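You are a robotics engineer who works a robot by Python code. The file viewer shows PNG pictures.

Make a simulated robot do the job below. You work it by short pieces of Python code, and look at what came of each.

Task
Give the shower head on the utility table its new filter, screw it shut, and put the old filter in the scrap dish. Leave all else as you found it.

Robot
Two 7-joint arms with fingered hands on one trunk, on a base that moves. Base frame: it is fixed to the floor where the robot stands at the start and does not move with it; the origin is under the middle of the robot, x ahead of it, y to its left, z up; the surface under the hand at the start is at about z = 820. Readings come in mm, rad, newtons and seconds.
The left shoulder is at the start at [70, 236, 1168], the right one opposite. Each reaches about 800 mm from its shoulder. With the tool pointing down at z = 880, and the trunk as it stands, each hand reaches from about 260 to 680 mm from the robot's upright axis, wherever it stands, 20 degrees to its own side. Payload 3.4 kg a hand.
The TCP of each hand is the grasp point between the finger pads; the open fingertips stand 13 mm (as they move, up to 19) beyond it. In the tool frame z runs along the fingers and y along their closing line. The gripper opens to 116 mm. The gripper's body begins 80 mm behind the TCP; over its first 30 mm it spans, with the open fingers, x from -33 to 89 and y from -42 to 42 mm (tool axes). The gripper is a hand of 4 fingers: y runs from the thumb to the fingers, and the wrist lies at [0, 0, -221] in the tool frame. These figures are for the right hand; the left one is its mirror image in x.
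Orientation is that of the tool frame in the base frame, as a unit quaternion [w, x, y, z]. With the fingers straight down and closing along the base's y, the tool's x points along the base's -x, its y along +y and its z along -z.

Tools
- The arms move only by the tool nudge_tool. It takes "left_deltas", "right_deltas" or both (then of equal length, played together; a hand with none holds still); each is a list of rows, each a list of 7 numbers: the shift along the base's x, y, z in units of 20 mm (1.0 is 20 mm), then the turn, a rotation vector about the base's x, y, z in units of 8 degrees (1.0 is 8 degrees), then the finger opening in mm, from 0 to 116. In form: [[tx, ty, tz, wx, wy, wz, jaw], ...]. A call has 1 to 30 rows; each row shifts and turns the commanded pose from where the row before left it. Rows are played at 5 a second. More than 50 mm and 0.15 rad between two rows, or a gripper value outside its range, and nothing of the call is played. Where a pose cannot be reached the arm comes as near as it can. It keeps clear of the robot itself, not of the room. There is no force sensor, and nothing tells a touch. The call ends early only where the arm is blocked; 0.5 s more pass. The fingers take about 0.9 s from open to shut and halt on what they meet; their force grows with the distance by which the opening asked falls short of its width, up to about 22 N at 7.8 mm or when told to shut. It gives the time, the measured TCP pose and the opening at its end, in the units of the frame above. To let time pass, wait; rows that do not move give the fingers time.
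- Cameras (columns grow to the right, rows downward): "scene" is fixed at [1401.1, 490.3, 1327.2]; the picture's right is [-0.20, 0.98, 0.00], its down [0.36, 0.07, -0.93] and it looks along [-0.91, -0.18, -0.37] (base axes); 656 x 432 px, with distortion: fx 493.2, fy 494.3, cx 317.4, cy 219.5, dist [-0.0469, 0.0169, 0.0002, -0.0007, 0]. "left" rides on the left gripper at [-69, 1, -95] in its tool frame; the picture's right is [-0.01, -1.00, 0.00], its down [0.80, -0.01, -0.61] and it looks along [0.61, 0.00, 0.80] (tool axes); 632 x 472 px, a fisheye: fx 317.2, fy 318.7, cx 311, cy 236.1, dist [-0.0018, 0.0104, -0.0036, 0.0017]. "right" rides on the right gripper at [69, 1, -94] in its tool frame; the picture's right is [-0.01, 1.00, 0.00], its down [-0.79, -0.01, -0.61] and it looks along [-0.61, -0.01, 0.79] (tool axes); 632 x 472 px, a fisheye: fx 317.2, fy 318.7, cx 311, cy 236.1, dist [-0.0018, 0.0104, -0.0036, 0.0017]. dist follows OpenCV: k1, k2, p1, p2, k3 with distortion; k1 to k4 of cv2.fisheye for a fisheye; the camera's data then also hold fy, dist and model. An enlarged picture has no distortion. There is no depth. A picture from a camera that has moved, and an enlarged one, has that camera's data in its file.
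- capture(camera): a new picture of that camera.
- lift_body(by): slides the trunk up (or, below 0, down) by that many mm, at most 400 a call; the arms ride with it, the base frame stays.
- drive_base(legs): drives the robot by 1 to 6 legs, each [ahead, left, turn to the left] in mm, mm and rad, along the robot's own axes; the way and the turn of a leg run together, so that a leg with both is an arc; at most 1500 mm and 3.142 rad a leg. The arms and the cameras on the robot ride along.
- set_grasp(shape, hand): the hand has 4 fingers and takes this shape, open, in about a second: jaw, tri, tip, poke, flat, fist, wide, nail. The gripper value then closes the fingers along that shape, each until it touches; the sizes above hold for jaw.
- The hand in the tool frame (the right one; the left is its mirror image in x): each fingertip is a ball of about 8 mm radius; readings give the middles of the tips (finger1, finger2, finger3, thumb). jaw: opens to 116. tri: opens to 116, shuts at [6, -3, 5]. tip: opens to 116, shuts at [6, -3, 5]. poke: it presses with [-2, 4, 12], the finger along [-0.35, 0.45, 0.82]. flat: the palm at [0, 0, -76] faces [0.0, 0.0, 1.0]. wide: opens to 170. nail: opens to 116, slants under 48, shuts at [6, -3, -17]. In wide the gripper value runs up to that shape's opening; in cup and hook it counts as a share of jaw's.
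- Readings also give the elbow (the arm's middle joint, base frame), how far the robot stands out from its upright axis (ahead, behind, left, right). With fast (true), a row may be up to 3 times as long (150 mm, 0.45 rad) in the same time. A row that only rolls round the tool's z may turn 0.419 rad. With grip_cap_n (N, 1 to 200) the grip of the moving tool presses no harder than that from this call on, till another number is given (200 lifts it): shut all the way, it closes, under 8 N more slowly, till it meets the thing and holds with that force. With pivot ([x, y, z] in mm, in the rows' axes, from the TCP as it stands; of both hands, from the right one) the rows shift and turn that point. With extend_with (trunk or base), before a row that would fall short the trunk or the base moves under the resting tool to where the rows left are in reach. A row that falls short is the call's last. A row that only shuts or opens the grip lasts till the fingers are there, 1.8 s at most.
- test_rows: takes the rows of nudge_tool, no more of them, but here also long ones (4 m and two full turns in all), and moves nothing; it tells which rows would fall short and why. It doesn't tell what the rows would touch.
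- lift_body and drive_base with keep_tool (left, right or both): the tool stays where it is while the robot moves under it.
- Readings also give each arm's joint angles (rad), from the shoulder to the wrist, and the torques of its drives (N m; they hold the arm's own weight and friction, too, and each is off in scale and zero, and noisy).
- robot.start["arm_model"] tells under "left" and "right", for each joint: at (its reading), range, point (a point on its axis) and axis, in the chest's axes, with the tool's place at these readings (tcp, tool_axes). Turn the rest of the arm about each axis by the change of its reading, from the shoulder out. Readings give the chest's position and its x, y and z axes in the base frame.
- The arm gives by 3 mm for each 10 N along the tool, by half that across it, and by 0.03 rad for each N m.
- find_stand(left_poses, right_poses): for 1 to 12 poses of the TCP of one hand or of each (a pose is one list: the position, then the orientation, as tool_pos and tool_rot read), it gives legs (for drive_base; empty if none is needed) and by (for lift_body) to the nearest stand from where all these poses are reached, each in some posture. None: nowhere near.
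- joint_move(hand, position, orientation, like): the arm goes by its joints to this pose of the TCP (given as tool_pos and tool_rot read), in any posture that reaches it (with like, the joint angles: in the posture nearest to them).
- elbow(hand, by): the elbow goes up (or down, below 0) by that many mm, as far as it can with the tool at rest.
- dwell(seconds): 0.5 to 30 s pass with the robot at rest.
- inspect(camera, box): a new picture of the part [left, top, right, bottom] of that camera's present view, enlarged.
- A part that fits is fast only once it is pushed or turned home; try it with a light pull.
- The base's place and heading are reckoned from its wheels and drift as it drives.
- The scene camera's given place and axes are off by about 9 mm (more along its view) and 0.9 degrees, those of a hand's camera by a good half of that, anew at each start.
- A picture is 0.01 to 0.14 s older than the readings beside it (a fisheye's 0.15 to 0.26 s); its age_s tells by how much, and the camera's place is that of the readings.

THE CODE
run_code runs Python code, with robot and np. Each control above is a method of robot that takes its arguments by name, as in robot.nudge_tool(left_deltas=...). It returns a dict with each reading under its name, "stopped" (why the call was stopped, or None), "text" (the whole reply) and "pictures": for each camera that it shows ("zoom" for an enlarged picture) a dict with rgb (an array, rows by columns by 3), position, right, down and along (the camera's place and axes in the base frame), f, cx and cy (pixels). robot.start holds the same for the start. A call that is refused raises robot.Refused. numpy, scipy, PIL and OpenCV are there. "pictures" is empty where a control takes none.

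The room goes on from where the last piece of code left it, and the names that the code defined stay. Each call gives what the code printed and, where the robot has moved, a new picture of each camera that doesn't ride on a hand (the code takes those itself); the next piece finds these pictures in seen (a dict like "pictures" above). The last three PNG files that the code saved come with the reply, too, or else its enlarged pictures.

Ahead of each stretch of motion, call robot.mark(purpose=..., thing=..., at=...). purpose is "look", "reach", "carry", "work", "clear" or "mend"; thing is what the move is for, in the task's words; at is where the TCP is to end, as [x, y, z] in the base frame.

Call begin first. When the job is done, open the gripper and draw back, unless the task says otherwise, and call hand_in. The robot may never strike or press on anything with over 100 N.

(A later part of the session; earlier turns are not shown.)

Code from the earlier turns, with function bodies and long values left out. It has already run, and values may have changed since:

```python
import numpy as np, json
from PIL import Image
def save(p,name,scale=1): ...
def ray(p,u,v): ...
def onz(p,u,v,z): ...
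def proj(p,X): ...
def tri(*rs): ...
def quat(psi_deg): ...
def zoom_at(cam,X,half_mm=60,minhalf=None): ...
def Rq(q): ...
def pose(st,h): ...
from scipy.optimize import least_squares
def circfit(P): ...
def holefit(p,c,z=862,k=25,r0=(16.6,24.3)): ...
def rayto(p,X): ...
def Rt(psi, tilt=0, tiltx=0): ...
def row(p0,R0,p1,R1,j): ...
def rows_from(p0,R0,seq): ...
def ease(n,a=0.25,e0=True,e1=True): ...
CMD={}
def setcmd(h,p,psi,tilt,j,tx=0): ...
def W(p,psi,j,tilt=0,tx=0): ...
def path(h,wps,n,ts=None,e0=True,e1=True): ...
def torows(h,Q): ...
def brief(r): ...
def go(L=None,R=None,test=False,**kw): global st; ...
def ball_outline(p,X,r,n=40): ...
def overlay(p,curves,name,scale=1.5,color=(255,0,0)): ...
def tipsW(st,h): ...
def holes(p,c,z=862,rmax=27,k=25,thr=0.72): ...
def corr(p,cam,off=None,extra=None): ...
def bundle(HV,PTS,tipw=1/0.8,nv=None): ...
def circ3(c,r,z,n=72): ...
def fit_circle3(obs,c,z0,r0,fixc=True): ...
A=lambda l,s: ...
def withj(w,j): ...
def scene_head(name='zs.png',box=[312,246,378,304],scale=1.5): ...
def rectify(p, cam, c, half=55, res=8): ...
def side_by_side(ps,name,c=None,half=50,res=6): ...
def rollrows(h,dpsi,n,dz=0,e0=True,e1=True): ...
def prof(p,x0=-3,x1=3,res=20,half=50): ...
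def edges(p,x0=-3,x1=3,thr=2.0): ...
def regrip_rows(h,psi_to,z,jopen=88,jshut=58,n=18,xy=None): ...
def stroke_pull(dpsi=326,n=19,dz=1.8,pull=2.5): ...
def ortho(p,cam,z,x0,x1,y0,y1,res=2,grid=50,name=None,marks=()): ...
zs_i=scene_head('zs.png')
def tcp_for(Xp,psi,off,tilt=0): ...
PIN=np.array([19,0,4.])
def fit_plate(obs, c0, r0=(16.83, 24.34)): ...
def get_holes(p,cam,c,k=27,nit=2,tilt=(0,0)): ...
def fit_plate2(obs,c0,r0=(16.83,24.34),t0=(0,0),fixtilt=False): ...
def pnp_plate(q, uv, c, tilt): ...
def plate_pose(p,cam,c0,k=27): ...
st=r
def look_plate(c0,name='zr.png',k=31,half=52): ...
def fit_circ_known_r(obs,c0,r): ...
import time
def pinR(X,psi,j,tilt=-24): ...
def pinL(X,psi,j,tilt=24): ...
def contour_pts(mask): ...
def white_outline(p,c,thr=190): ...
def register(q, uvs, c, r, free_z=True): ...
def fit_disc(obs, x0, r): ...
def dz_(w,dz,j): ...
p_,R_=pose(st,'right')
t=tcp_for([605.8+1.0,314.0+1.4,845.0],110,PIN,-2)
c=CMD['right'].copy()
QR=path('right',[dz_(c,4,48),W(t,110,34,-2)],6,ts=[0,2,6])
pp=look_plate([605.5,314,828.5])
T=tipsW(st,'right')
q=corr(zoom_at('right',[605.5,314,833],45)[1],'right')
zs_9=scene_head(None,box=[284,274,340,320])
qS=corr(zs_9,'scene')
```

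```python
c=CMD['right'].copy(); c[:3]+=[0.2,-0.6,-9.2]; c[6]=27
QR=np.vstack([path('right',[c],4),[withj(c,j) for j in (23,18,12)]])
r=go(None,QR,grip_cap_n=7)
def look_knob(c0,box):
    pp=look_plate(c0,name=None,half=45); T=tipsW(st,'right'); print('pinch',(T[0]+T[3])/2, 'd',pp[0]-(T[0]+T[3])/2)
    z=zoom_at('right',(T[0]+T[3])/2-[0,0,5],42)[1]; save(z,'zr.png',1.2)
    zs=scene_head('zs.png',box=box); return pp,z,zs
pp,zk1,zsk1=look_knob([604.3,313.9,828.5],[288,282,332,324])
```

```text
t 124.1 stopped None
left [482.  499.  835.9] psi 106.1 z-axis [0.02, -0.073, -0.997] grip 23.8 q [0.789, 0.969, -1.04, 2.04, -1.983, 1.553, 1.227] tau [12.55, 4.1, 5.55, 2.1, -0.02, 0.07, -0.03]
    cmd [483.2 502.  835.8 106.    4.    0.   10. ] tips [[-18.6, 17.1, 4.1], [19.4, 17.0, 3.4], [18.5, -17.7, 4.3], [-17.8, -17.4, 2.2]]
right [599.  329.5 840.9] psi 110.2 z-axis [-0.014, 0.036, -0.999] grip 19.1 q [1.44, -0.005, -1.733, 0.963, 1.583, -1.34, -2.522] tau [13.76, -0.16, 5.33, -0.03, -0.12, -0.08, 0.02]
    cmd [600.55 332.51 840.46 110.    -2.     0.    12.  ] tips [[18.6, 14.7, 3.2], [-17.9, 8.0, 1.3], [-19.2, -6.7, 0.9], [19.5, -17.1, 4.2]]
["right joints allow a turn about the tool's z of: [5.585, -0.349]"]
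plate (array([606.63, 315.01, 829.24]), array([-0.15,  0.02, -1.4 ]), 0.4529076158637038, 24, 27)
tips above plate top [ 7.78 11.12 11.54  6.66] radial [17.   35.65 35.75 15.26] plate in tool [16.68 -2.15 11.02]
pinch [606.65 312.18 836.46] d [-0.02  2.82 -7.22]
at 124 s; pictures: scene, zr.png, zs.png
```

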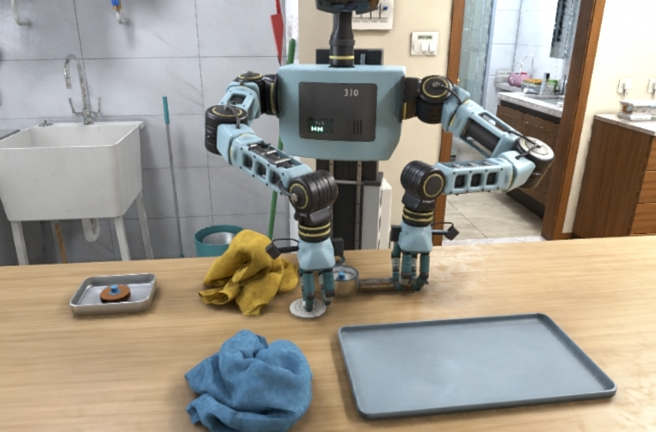

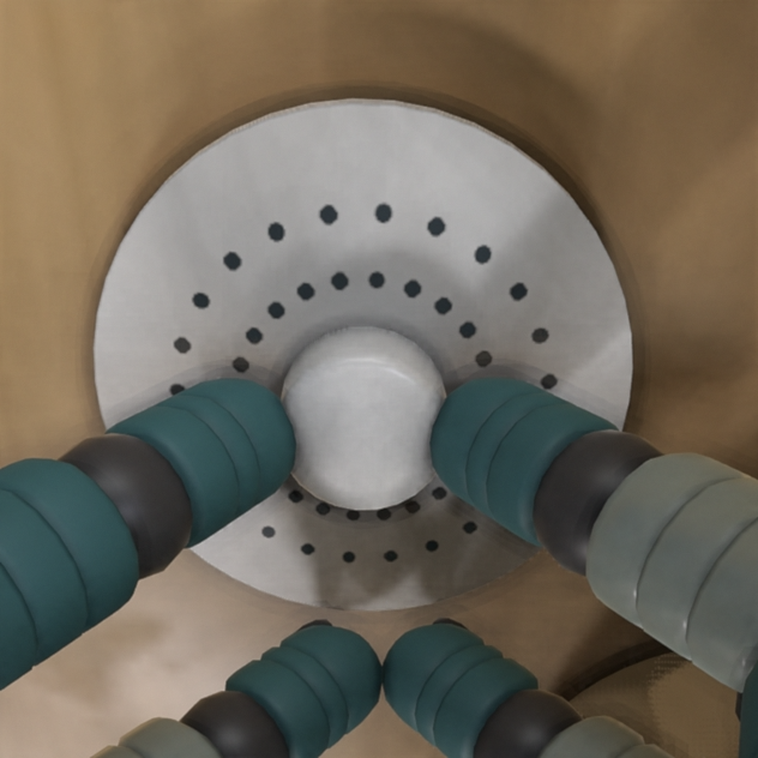

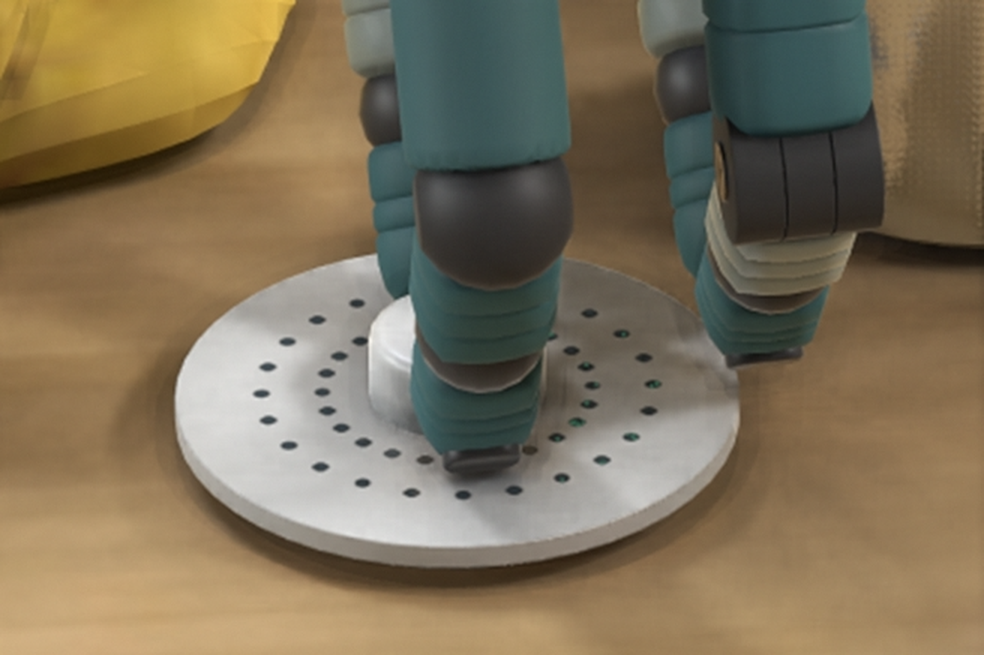

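```python
c=CMD['right'].copy()
QR=np.array([dz_(c,-0.5,24),dz_(c,-2.0,24),dz_(c,-2.2,21),dz_(c,-2.2,16),dz_(c,-2.2,12)])
r=go(None,QR,grip_cap_n=6)
pp,zk2,zsk2=look_knob([606,314.5,828.5],[288,282,332,324])
```

```text
t 125.9 stopped None
left [481.7 499.  835.9] psi 106.1 z-axis [0.02, -0.073, -0.997] grip 23.8 q [0.789, 0.969, -1.04, 2.039, -1.983, 1.553, 1.227] tau [12.67, 4.24, 5.62, 2.02, -0.02, 0.13, -0.02]
    cmd [483.2 502.  835.8 106.    4.    0.   10. ] tips [[-18.6, 17.1, 4.1], [19.4, 17.0, 3.4], [18.5, -17.7, 4.3], [-17.8, -17.4, 2.2]]
right [598.9 329.4 840.7] psi 110.2 z-axis [-0.013, 0.031, -0.999] grip 18.0 q [1.454, -0.01, -1.763, 0.958, 1.611, -1.326, -2.524] tau [11.54, 0.0, 4.6, -0.84, -0.16, -0.02, -0.04]
    cmd [600.55 332.51 838.26 110.    -2.     0.    12.  ] tips [[18.6, 15.4, 4.4], [-19.5, 7.9, 2.1], [-18.7, -6.7, 2.0], [19.2, -16.7, 3.9]]
["right joints allow a turn about the tool's z of: [5.585, -0.349]"]
plate (array([605.4 , 313.99, 828.71]), array([ 0.11,  0.05, -1.36]), 1.231485731274997, 23, 27)
tips above plate top [ 6.96 10.54 10.62  7.46] radial [16.27 37.29 35.95 16.09] plate in tool [17.1  -0.79 11.43]
pinch [605.98 312.02 835.92] d [-0.58  1.97 -7.21]
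at 126 s; pictures: scene, zr.png, zs.png
```

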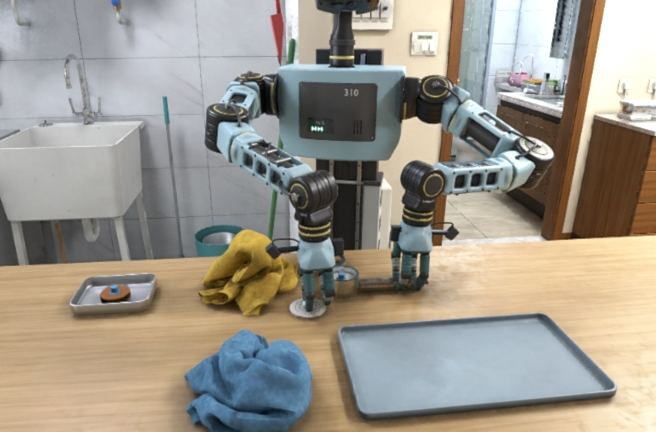

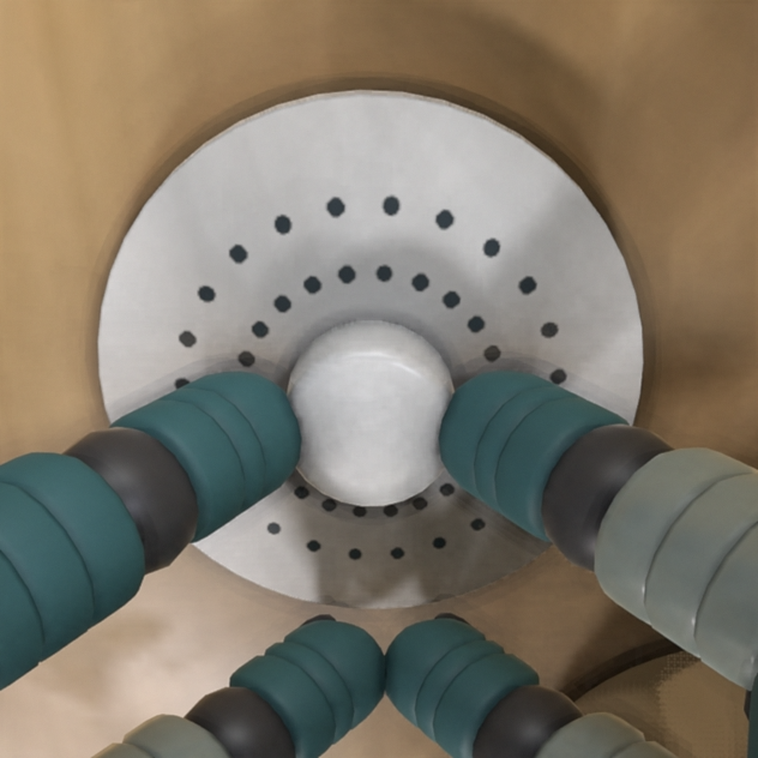

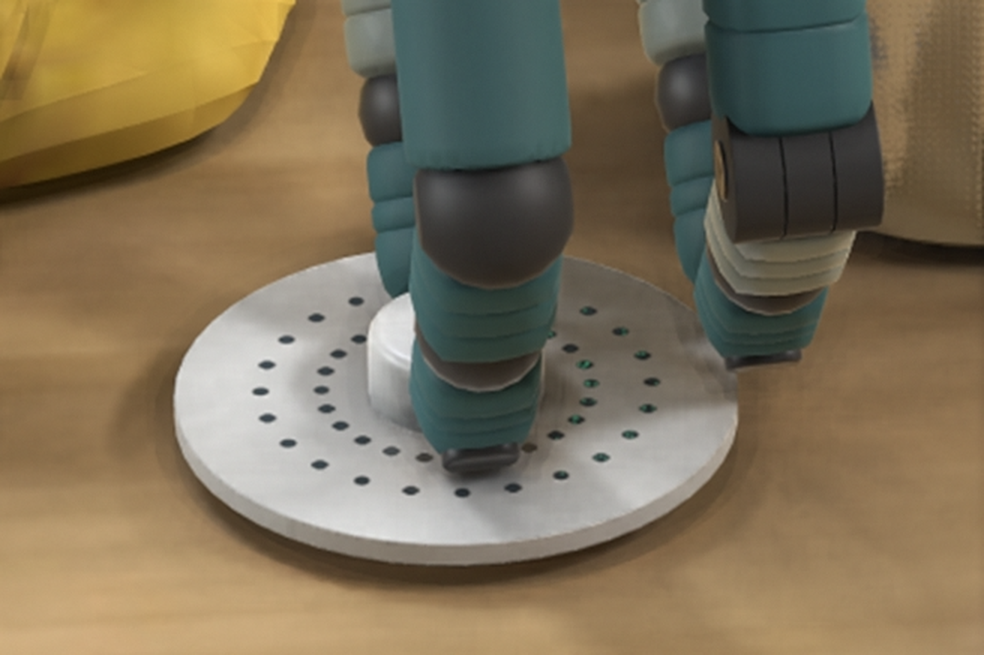

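```python
robot.mark(purpose='carry',thing='shower head spray plate',at=[515,384,880])
c=CMD['right'].copy(); c[2]+=14
r=go(None,path('right',[c],4))
T=tipsW(st,'right')
pp,zk3,zsk3=look_knob((T[0]+T[3])/2-[0,-1,7.5],[288,276,332,318])
```

```text
t 127.3 stopped None
left [482.  499.1 835.8] psi 106.1 z-axis [0.02, -0.073, -0.997] grip 23.7 q [0.789, 0.97, -1.04, 2.04, -1.983, 1.553, 1.227] tau [12.62, 4.06, 5.75, 2.19, 0.02, 0.04, -0.04]
    cmd [483.2 502.  835.8 106.    4.    0.   10. ] tips [[-18.6, 17.1, 4.1], [19.4, 17.0, 3.4], [18.5, -17.7, 4.3], [-17.8, -17.4, 2.2]]
right [599.6 331.7 854. ] psi 110.2 z-axis [-0.013, 0.034, -0.999] grip 17.8 q [1.473, -0.002, -1.745, 0.979, 1.616, -1.347, -2.515] tau [14.1, -0.31, 5.8, -0.07, -0.06, -0.05, -0.02]
    cmd [600.55 332.51 852.26 110.    -2.     0.    12.  ] tips [[18.6, 15.4, 4.4], [-19.5, 7.9, 2.1], [-18.7, -6.7, 2.0], [19.2, -16.7, 3.9]]
["right joints allow a turn about the tool's z of: [5.585, -0.349]"]
plate (array([606.71, 313.87, 840.32]), array([-0.32, -0.78, -2.14]), 0.7158665593881212, 25, 33)
tips above plate top [ 8.78 11.96 11.88  8.92] radial [15.94 39.65 38.45 16.18] plate in tool [19.67 -0.52 12.98]
pinch [606.68 314.34 849.17] d [ 0.03 -0.47 -8.85]
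at 127 s; pictures: scene, zr.png, zs.png
```

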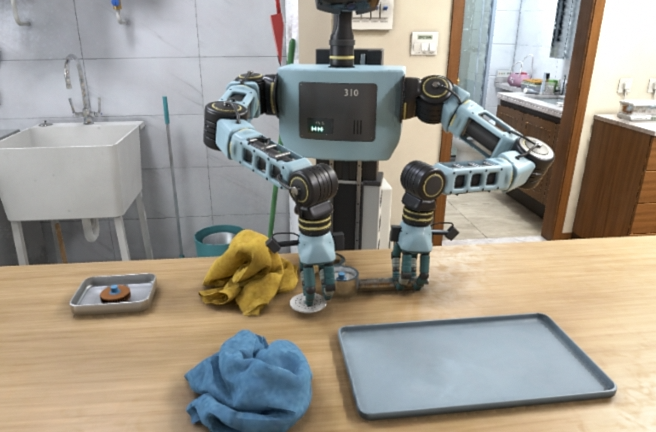

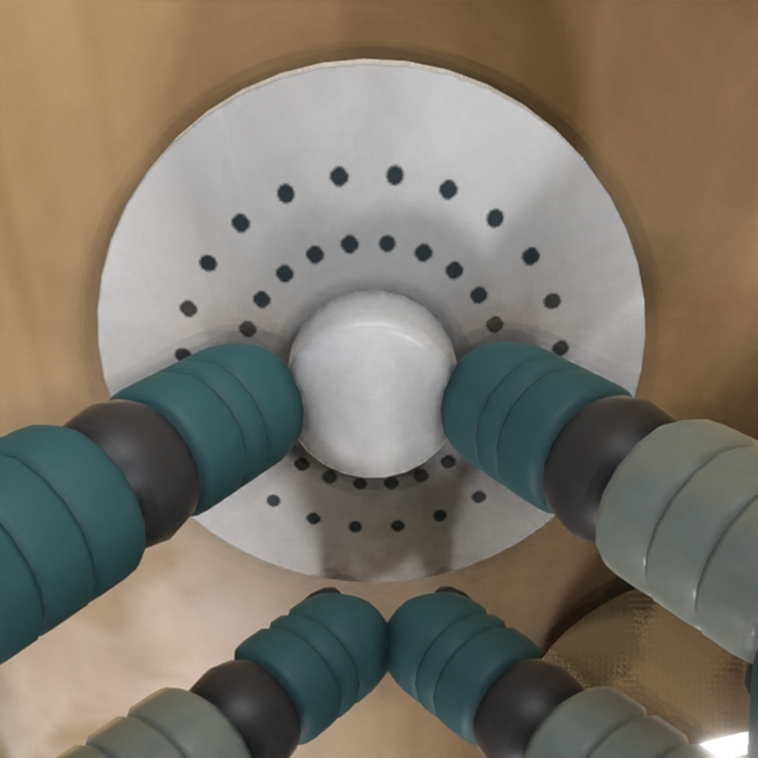

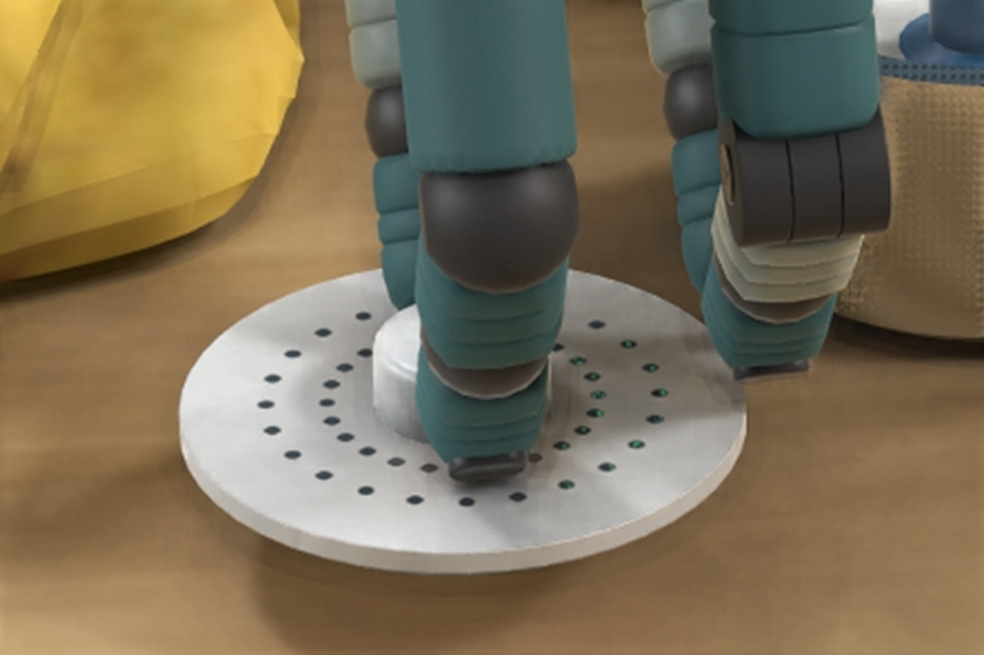

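```python
off_=np.array([1.2,1.4,-0.8])
def pinRp(X): return W(tcp_for(np.array(X)+off_,110,PIN,-2),110,12,-2)
wR=[pinRp([600,318,876]),pinRp([572,335,891]),pinRp([535,357,891]),pinRp([520.8,365.6,883.5])]
QR=path('right',wR,11,ts=[0,2.4,4.6,7.2,10]); go(None,QR,test=True)
r=go(None,QR)
T=tipsW(st,'right'); pin=(T[0]+T[3])/2
pp=look_plate(pin-[0,0,8.4],name=None,half=45); print('pinch',pin)
zR26=zoom_at('right',pin-[0,0,14],50)[1]; save(zR26,'zr.png',1.2)
zs_10=scene_head('zs.png',box=[318,248,368,296])
zL12=zoom_at('left',[521,366,862],50)[1]; save(zL12,'zl.png',1.2)
```

```text
right_deltas 11 max step mm 19.5 rad 0.0
every row is in reach
right fingertips at the last pose, as now bent (base frame): [[507.0, 360.0, 884.0], [500.0, 398.0, 887.0], [515.0, 403.0, 887.0], [537.0, 371.0, 884.0]]
t 130.0 stopped None
left [482.  499.1 835.8] psi 106.1 z-axis [0.02, -0.073, -0.997] grip 23.5 q [0.787, 0.969, -1.042, 2.039, -1.986, 1.552, 1.227] tau [12.4, 4.09, 5.73, 2.27, 0.04, 0.02, -0.03]
    cmd [483.2 502.  835.8 106.    4.    0.   10. ] tips [[-18.6, 17.1, 4.1], [19.4, 17.0, 3.4], [18.5, -17.7, 4.3], [-18.9, -18.6, 2.9]]
right [515.9 382.6 889.5] psi 110.2 z-axis [-0.013, 0.034, -0.999] grip 17.7 q [1.545, -0.003, -1.721, 1.318, 1.6, -1.388, -2.178] tau [11.98, -0.41, 6.73, -0.28, -0.03, -0.07, -0.07]
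    cmd [515.55 384.71 887.36 110.    -2.     0.    12.  ] tips [[18.6, 15.4, 4.4], [-19.5, 7.9, 2.1], [-18.7, -6.7, 2.0], [19.2, -16.7, 3.9]]
["right joints allow a turn about the tool's z of: [5.236, -0.698]"]
plate (array([522.33, 365.26, 877.26]), array([-0.61, -0.82, -1.97]), 1.9365444592236478, 23, 29)
tips above plate top [ 7.42 10.6  10.45  7.4 ] radial [15.44 38.88 37.85 16.67] plate in tool [18.93 -0.05 11.57]
pinch [522.98 365.24 884.67]
at 130 s; pictures: scene, zr.png, zs.png, zl.png
```

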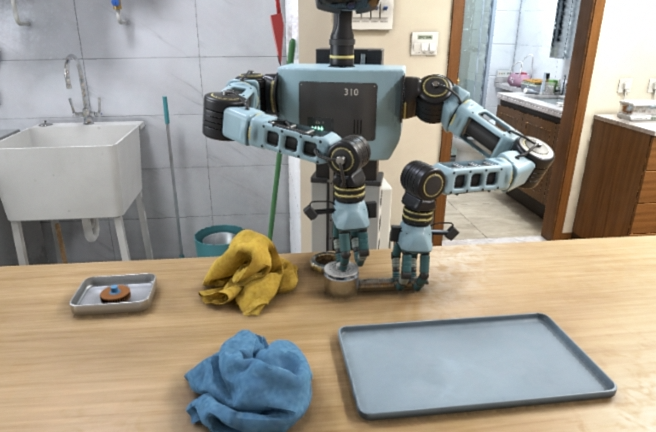

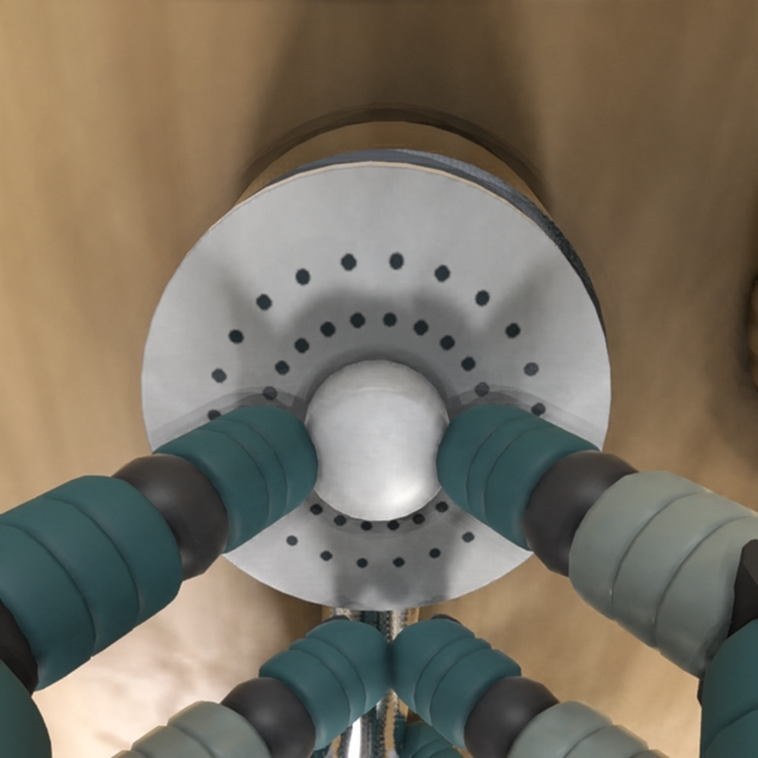

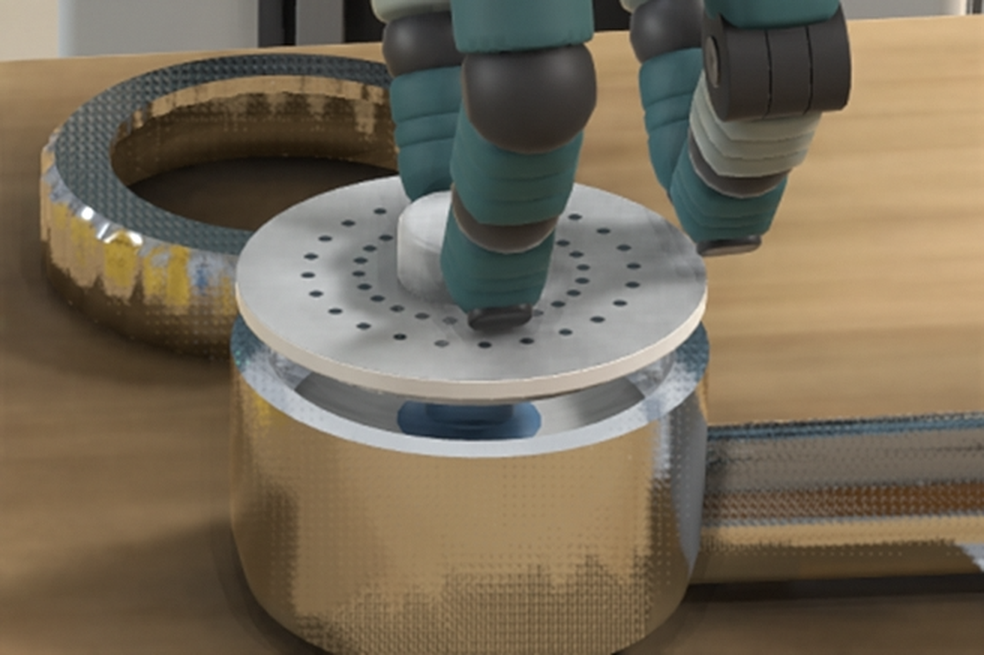

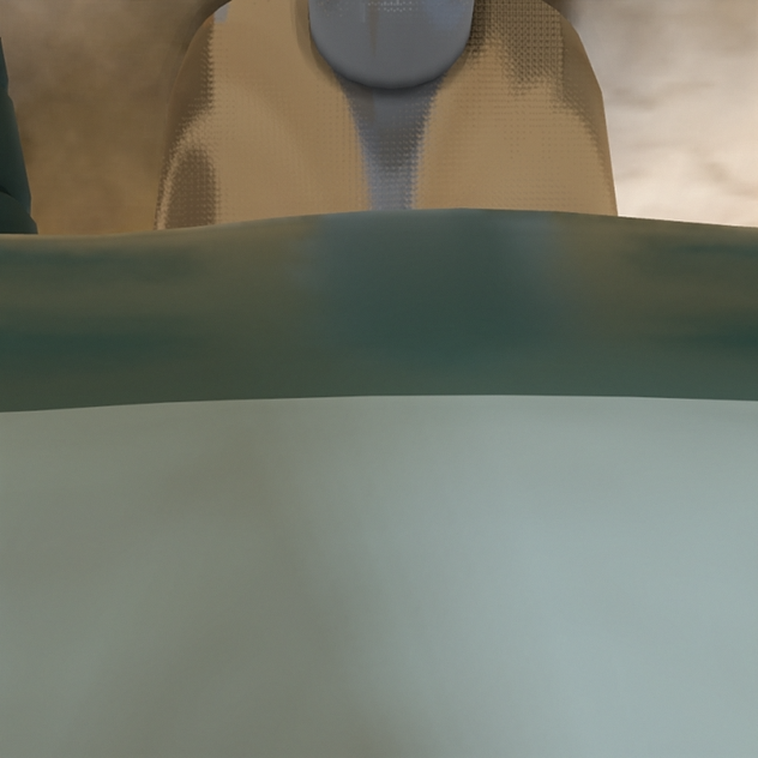

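```python
z=robot.inspect(camera='right',box=[235,85,405,185])['pictures']['zoom']
qR=corr(zR26,'right'); qS=corr(zs_10,'scene')
im=Image.fromarray(zR26['rgb']).crop((170,90,530,300)).resize((1260,735),Image.LANCZOS); im.save('crop.png')
rimR=A([(385,149),(460,160),(520,189),(560,229),(597,303),(300,167)],1.2)
plR=A([(380,165),(142,375),(610,385),(375,609),(230,222),(530,222),(240,568),(520,565)],1.2)
rimS=A([(231,347),(709,347),(470,457),(300,425),(640,426)],1.5)
plS=A([(236,278),(707,277),(472,381),(310,353),(635,353),(330,196),(620,196)],1.5)
def joint(pairs,c_ref,r_ref,r_obj,x0):
    # each camera is shifted sideways so that the reference circle fits; the object's centre is then shared
    qs=[]
    for q,ref,obj in pairs:
        s=least_squares(lambda x:[np.linalg.norm(onz(q,u,v,c_ref[2])[:2]-x)-r_ref for u,v in ref],c_ref[:2]); print('  ref',s.x,np.round(s.fun,2))
        q=dict(q); q['position']=q['position']+np.r_[c_ref[:2]-s.x,0]; qs.append((q,obj))
    s=least_squares(lambda x:[np.linalg.norm(onz(q,u,v,x[2])[:2]-x[:2])-r_obj for q,o in qs for u,v in o],x0)
    return s.x-c_ref,np.round(s.fun,2)
print(joint([(qR,rimR,plR),(qS,rimS,plS)],np.array([521,366,863.]),35.8,35.1,[522,365,877]))
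```

```text
ref [520.36 365.42] [-0.08  0.    0.22  0.03 -0.18 -0.06]
  ref [521.7  365.94] [-0.31  0.32 -0.23  0.62 -0.29]
(array([ 1.67,  0.66, 12.57]), array([ 0.69,  0.38,  0.26,  0.17, -0.28,  0.5 ,  0.47,  0.4 ,  0.06, -0.12, -0.94,  0.38, -1.06, -2.2 ,  0.02]))
at 130 s; pictures: crop.png
```

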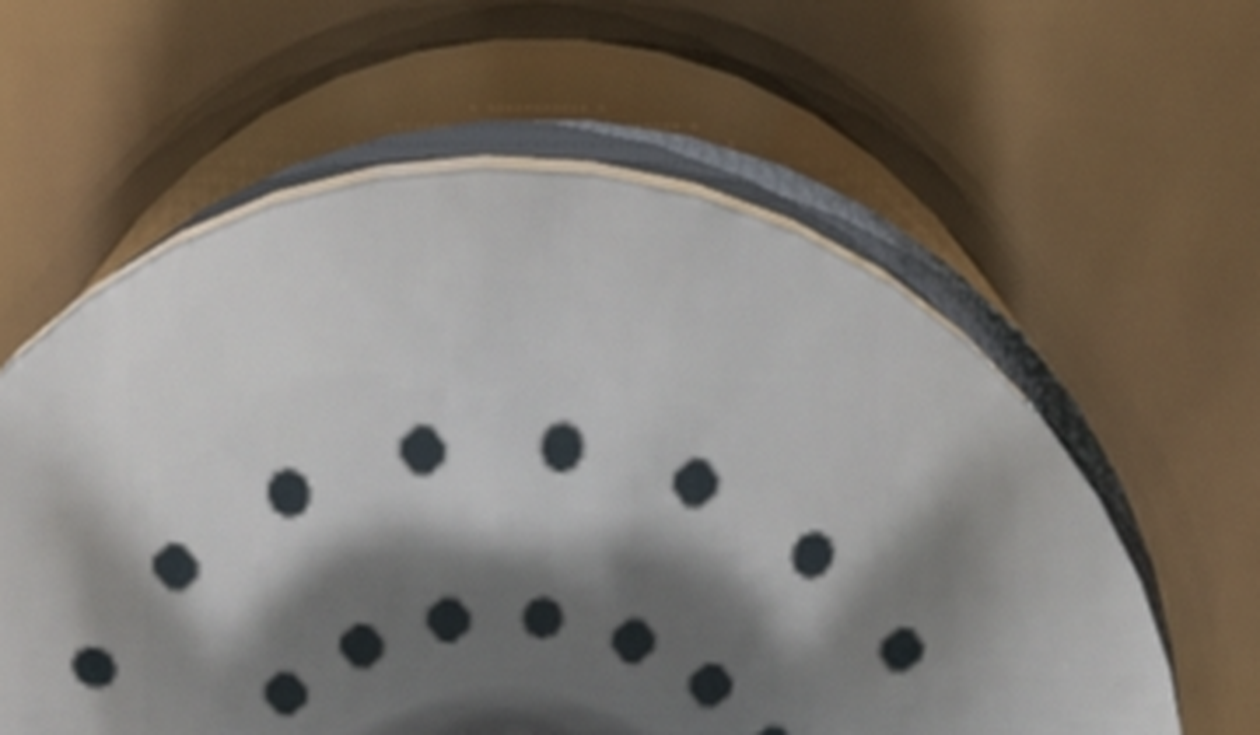

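```python
c=CMD['right'].copy(); a=c.copy(); a[:3]+=[-1.5,-0.6,-3]; b=c.copy(); b[:3]+=[-1.5,-0.6,-11.0]
r=go(None,path('right',[a,b],6,ts=[0,2.5,6]))
T=tipsW(st,'right'); pin=(T[0]+T[3])/2
pp=look_plate(pin-[0,0,8.4],name=None,half=45); print('pinch',pin)
zR27=zoom_at('right',pin-[0,0,10],48)[1]; save(zR27,'zr.png',1.2)
zs_11=scene_head('zs.png',box=[320,252,366,292])
```

```text
t 131.4 stopped None
left [481.8 499.  835.8] psi 106.1 z-axis [0.023, -0.072, -0.997] grip 23.5 q [0.787, 0.969, -1.042, 2.039, -1.986, 1.55, 1.227] tau [12.41, 3.46, 5.59, 2.14, 0.03, 0.08, -0.1]
    cmd [483.2 502.  835.8 106.    4.    0.   10. ] tips [[-18.6, 17.1, 4.1], [19.4, 17.0, 3.4], [18.5, -17.7, 4.3], [-18.9, -18.6, 2.9]]
right [514.2 383.6 878.7] psi 110.2 z-axis [-0.013, 0.034, -0.999] grip 17.7 q [1.527, -0.002, -1.731, 1.323, 1.585, -1.372, -2.171] tau [10.65, -0.57, 5.37, -0.18, -0.05, -0.04, -0.02]
    cmd [514.05 384.11 876.36 110.    -2.     0.    12.  ] tips [[18.6, 15.4, 4.4], [-19.5, 7.9, 2.1], [-18.7, -6.7, 2.0], [19.2, -16.7, 3.9]]
["right joints allow a turn about the tool's z of: [5.236, -0.698]"]
plate (array([518.03, 366.12, 866.47]), array([ 0.06, -0.25, -1.97]), 1.6804963690356671, 21, 27)
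tips above plate top [ 7.19 10.68 10.74  7.63] radial [12.98 37.69 37.62 19.18] plate in tool [18.16  2.43 11.59]
pinch [521.28 366.24 873.87]
at 131 s; pictures: scene, zr.png, zs.png
```

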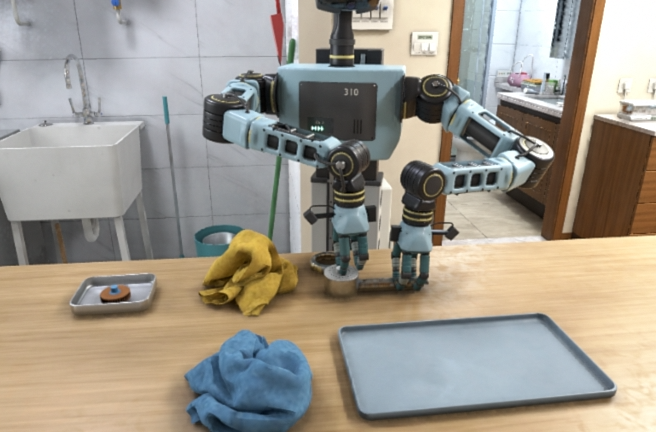

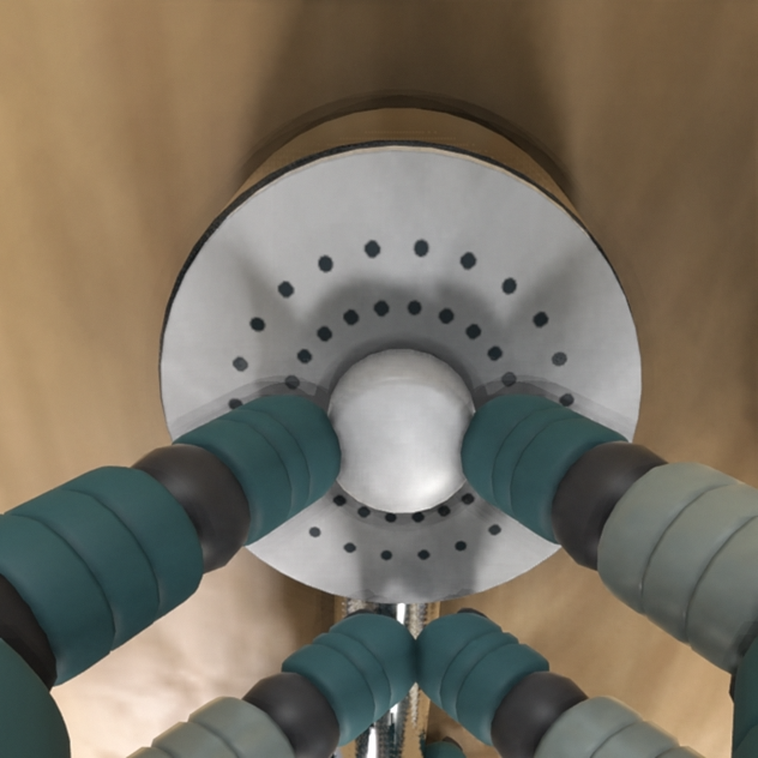

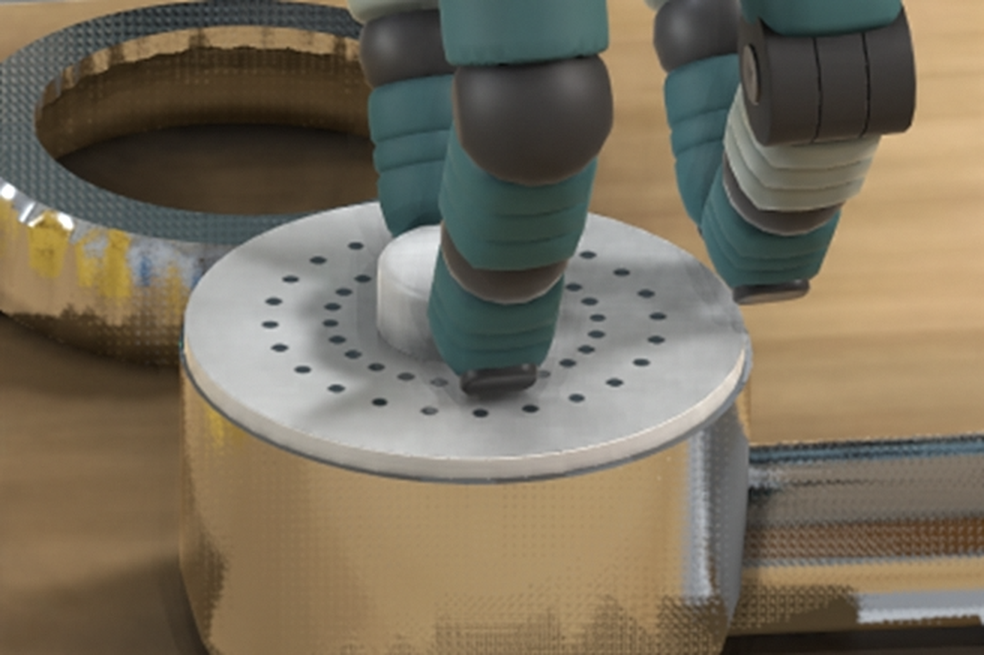

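```python
c=CMD['right'].copy()
robot.mark(purpose='reach',thing='shower head screw ring',at=[415,318,836])
Q0=[dz_(c,1.5,22),dz_(c,3,30),dz_(c,10,36)]
CMDr=CMD['right'].copy(); CMD['right']=Q0[-1]
Q1=path('right',[W([505,377,901],110,52,-1.5),W([455,342,898],110,84,-0.3),W([416,320,862],110,92,0)],10,ts=[0,1.8,5,10],e0=False)
CMD['right']=CMDr
r=go(None,np.vstack([Q0,Q1]),grip_cap_n=200)
zs_12=scene_head(None); side_by_side([zs_i,zs_12],'cmp.png')
print(plate_pose(zs_12,'scene',[521,366,866],17))
R28,zR28,_=zoom_at('right',[415,318,838],56); qR=corr(zR28,'right'); T=tipsW(st,'right'); overlay(qR,[ball_outline(qR,X,8) for X in T],'zr.png',1.3)
```

```text
t 134.5 stopped None
left [482.  499.1 835.8] psi 106.1 z-axis [0.023, -0.072, -0.997] grip 23.7 q [0.789, 0.969, -1.04, 2.04, -1.983, 1.552, 1.227] tau [12.46, 3.88, 5.55, 2.23, 0.06, 0.1, -0.07]
    cmd [483.2 502.  835.8 106.    4.    0.   10. ] tips [[-19.0, 16.0, 2.4], [19.4, 17.0, 3.4], [18.5, -17.7, 4.3], [-17.6, -18.6, 4.4]]
right [416.5 317.9 862.7] psi 110.1 z-axis [-0.002, 0.001, -1.0] grip 93.9 q [1.569, 0.244, -1.827, 1.897, 1.485, -1.326, -1.834] tau [10.23, 0.14, 6.47, 0.37, -0.14, -0.05, 0.0]
    cmd [416. 320. 862. 110.   0.   0.  92.] tips [[19.3, 53.3, 5.3], [-18.8, 54.4, 5.2], [-18.1, -53.5, 4.7], [19.6, -53.4, 5.0]]
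["right joints allow a turn about the tool's z of: [4.887, -1.047]"]
(array([519.76, 365.41, 865.5 ]), array([ 0.3 , -0.2 , -1.55]), 0.3264628494172201, 39, 42)
at 135 s; pictures: scene, cmp.png, zr.png
```

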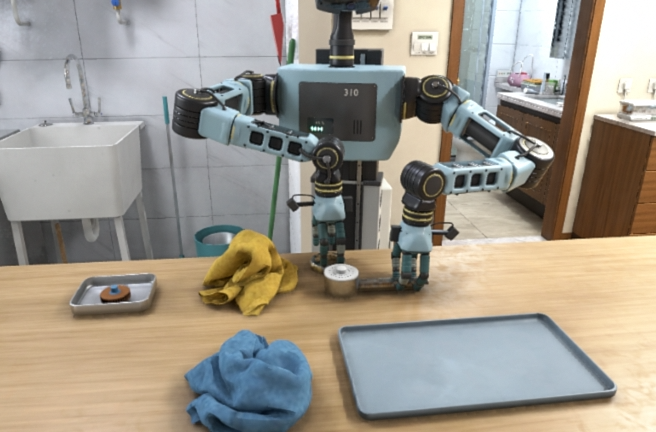

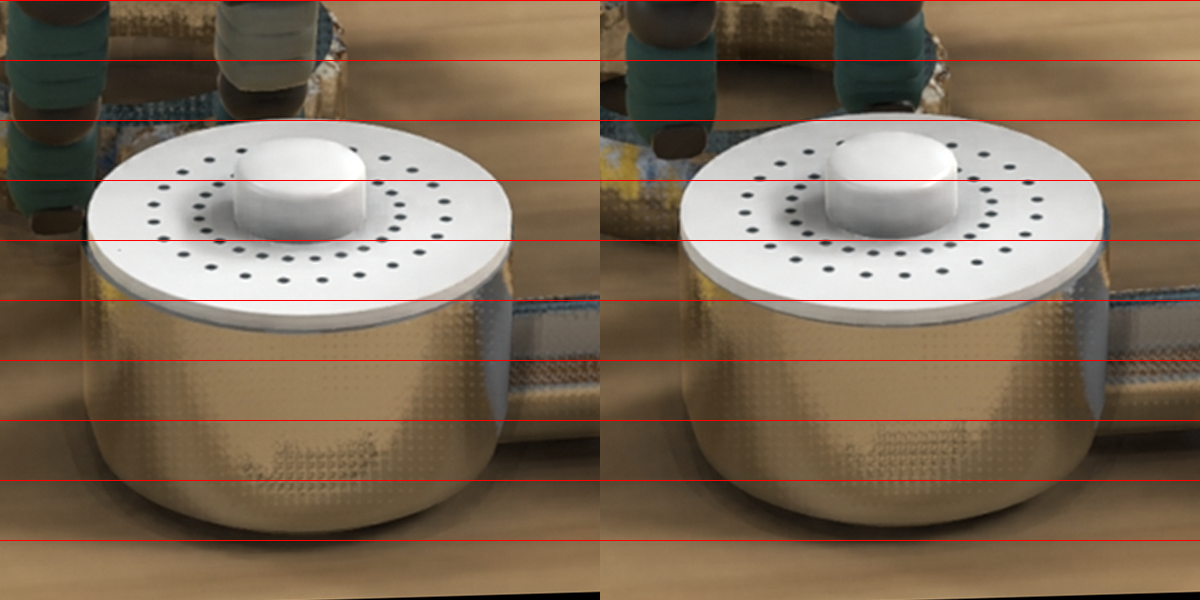

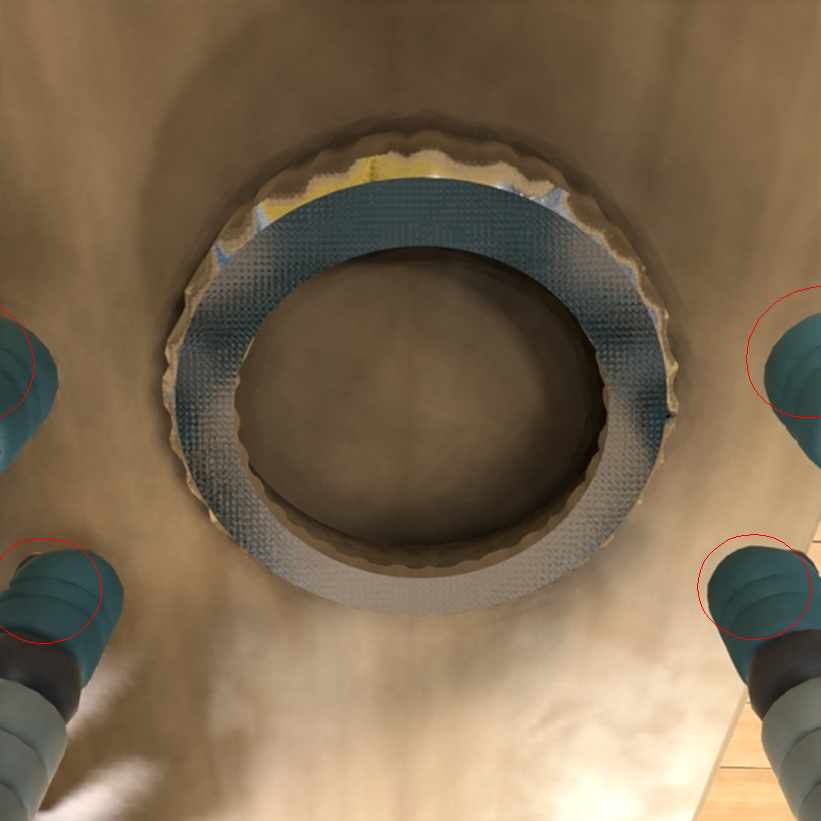

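```python
ro=A([(420,177),(175,400),(668,400),(420,614),(270,222),(570,222)],1.3); ri=A([(420,246),(234,410),(608,410),(420,577)],1.3)
f1=fit_circ_known_r([(qR,ro[:4])],[415,318,839],38.86); f2=fit_circ_known_r([(qR,ri)],[415,318,839],29.8); print(f1,f2)
p_,R_=pose(st,'right'); print('cam in tool',R_.inv().apply(zR28['position']-p_))
# express the ring against the tool through the fixed mount, not the noisy camera reading
dcam=R_.apply(R_.inv().apply(zR28['position']-p_)-np.array([69,1,-94.]))
ringc=(f1[0]+f2[0])/2-dcam; print('ring',ringc,'in tool',R_.inv().apply(ringc-p_))
```

```text
(array([411.65, 319.37, 837.52]), array([-0.11,  0.09,  0.09, -0.08])) (array([411.68, 319.53, 837.29]), array([ 0., -0., -0.,  0.]))
cam in tool [ 67.45   2.49 -92.71]
ring [413.6  318.51 838.7 ] in tool [-1.53  2.48 24.01]
at 135 s; pictures: none, as the robot has not moved
```

```python
c=CMD['right'].copy(); c[:3]+=R_.apply([-1.2,1.8,27.0]); c[6]=86
QR=np.vstack([path('right',[c],6),[withj(c,j) for j in (78,70,56)]])
r=go(None,QR,grip_cap_n=200)
def ring_in_hand(name='zr.png'):
    p_,R_=pose(st,'right'); Rr,z,_=zoom_at('right',p_+R_.apply([0,0,2]),56); save(z,name,1.3); return z
z=ring_in_hand('zr0.png')
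robot.mark(purpose='carry',thing='shower head screw ring',at=[520,366,872])
c=CMD['right'].copy()
wR=[dz_(c,25,56),W([432,328,895],117,56),W([480,350,905],130,56),W([518,366,898],140,56),W([521.2,367.6,886],142,56)]
wR[0][3]=111
QR=path('right',wR,15,ts=[0,2.2,5.2,8,11,14]); go(None,QR,test=True)
r=go(None,QR)
zR29=ring_in_hand()
zs_13=scene_head('zs.png',box=[314,244,372,296])
```

```text
t 137.6 stopped None
left [483.  499.4 836. ] psi 106.1 z-axis [0.023, -0.072, -0.997] grip 23.7 q [0.789, 0.969, -1.04, 2.04, -1.984, 1.552, 1.227] tau [12.39, 4.14, 5.52, 2.21, 0.07, 0.1, -0.07]
    cmd [483.2 502.  835.8 106.    4.    0.   10. ] tips [[-19.0, 16.0, 2.4], [19.4, 17.0, 3.4], [18.5, -17.7, 4.3], [-17.6, -18.6, 4.4]]
right [412.  318.9 834.5] psi 110.1 z-axis [-0.002, 0.001, -1.0] grip 66.1 q [1.522, 0.23, -1.871, 1.876, 1.428, -1.288, -1.824] tau [10.72, 0.02, 6.61, 0.46, -0.1, -0.11, 0.03]
    cmd [413.85 320.54 835.   110.     0.     0.    56.  ] tips [[19.8, 41.1, 4.6], [-18.6, 41.1, 5.5], [-18.7, -40.4, 4.9], [18.5, -41.2, 4.6]]
["right joints allow a turn about the tool's z of: [4.887, -1.047]"]
right_deltas 15 max step mm 23.6 rad 0.098
every row is in reach
right fingertips at the last pose, as now bent (base frame): [[510.0, 322.0, 882.0], [480.0, 345.0, 882.0], [530.0, 410.0, 882.0], [560.0, 387.0, 883.0]]
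t 141.2 stopped None
left [483.  499.3 836. ] psi 106.1 z-axis [0.023, -0.072, -0.997] grip 23.7 q [0.784, 0.969, -1.044, 2.037, -1.99, 1.545, 1.227] tau [12.21, 4.08, 5.53, 2.21, 0.06, 0.11, -0.08]
    cmd [483.2 502.  835.8 106.    4.    0.   10. ] tips [[-19.0, 16.0, 2.4], [19.4, 17.0, 3.4], [18.5, -17.7, 4.3], [-17.6, -18.6, 4.4]]
right [520.4 367.  888.1] psi 141.9 z-axis [0.004, -0.001, -1.0] grip 65.7 q [1.546, 0.026, -1.731, 1.344, 1.578, -1.407, -2.731] tau [11.94, 0.17, 6.54, -0.04, -0.07, -0.07, -0.03]
    cmd [521.2 367.6 886.  142.    0.    0.   56. ] tips [[19.8, 41.1, 4.6], [-18.9, 39.7, 4.6], [-18.7, -40.4, 4.9], [18.5, -41.2, 4.6]]
["right joints allow a turn about the tool's z of: [5.76, -0.175]"]
at 141 s; pictures: scene, zr0.png, zr.png, zs.png
```

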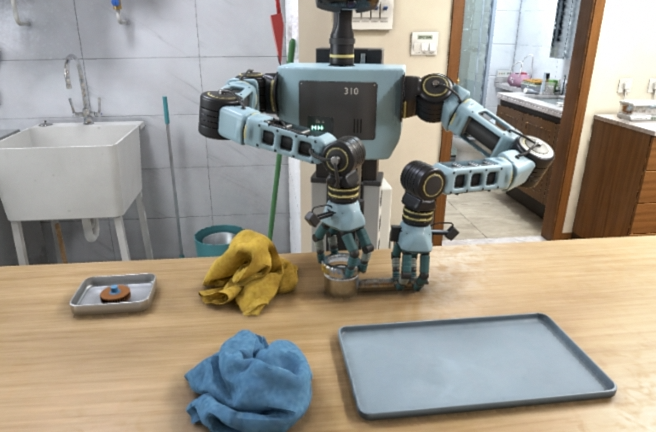

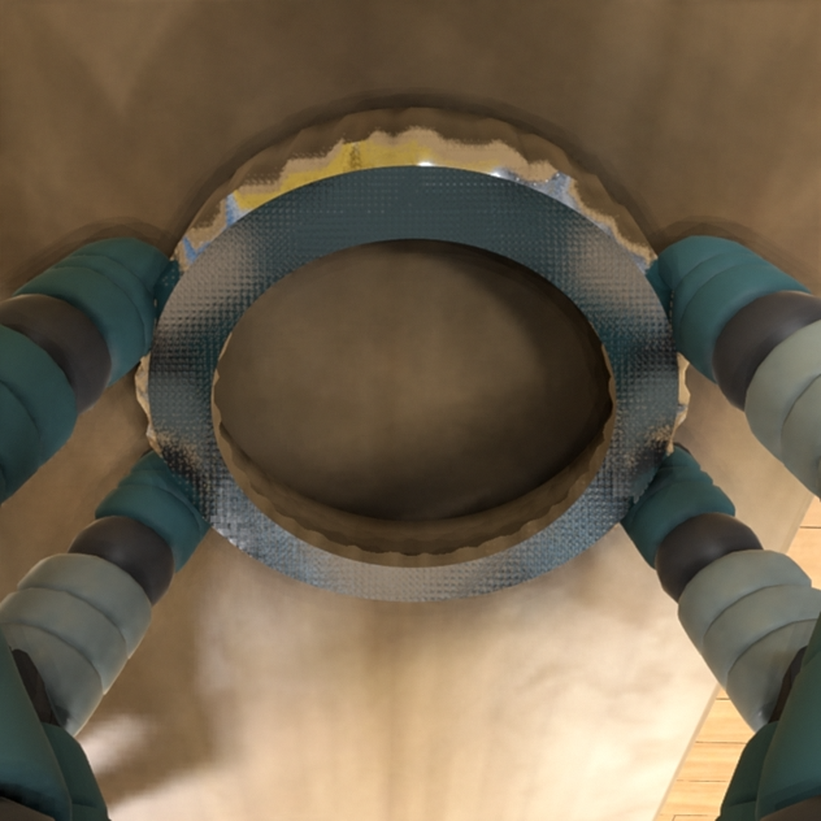

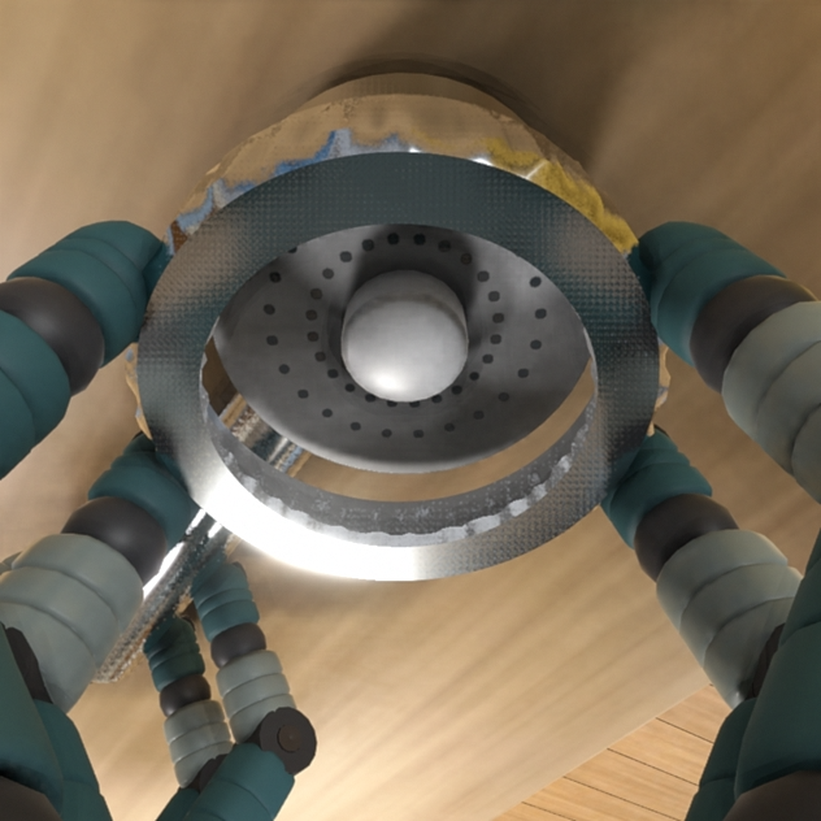

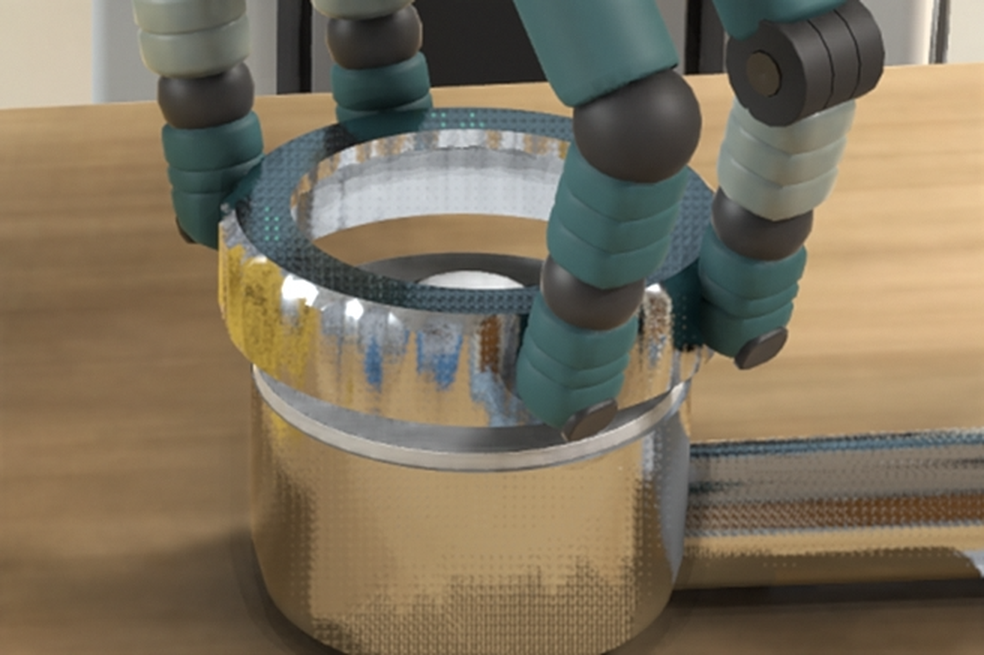

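```python
qR=corr(zR29,'right'); qS=corr(zs_13,'scene')
uv=A([(393,239),(419,239),(369,245),(444,246),(346,257),(466,259),(328,274),(484,276),(316,294),(494,296),(312,315),(498,317),(313,336),(495,339),(320,356),(487,359),(269,309),(541,314),(272,340),(535,344),(284,369),(524,373),(303,394),(504,397),(327,413),(477,415),(356,427),(449,428),(387,433),(418,434),(276,277),(535,281)],1.3)
fp=fit_plate2([(qR,uv)],[520,366,866],fixtilt=True); print('plate',fp)
ro=A([(398,152),(137,372),(660,372),(398,580)],1.3); ri=A([(398,224),(199,385),(597,385),(398,546)],1.3)
f1=fit_circ_known_r([(qR,ro)],[520,366,891],38.86); f2=fit_circ_known_r([(qR,ri)],[520,366,891],29.8); print(f1,f2)
print('ring-plate (right cam)',(f1[0]+f2[0])/2-fp[0])
ringS=A([(236,205),(470,108),(475,312),(300,280),(350,122)],1.5)
plS=A([(256,365),(470,454),(330,428),(620,428)],1.5)
plR=A([(398,472),(300,448),(500,448)],1.3)
print(joint([(qR,plR,ro),(qS,plS,ringS)],np.array([519.8,365.5,865.6]),35.1,38.86,[520,366,891]))
```

```text
plate (array([521.37, 365.57, 866.67]), array([0., 0.]), 32, 32, 0.0996281686217257)
(array([521.84, 366.4 , 891.92]), array([-0.28,  0.23,  0.23, -0.19])) (array([521.89, 366.46, 891.97]), array([-0.24,  0.2 ,  0.2 , -0.17]))
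ring-plate (right cam) [ 0.5   0.86 25.28]
  ref [521.85 366.44] [-0.07  0.05  0.05]
  ref [521.22 365.63] [-0.14  0.04  0.09 -0.11]
(array([-0.54,  0.73, 25.57]), array([ 0.39,  0.36,  0.88, -0.22, -0.14, -1.11, -2.14, -0.19, -1.17]))
at 141 s; pictures: none, as the robot has not moved
```

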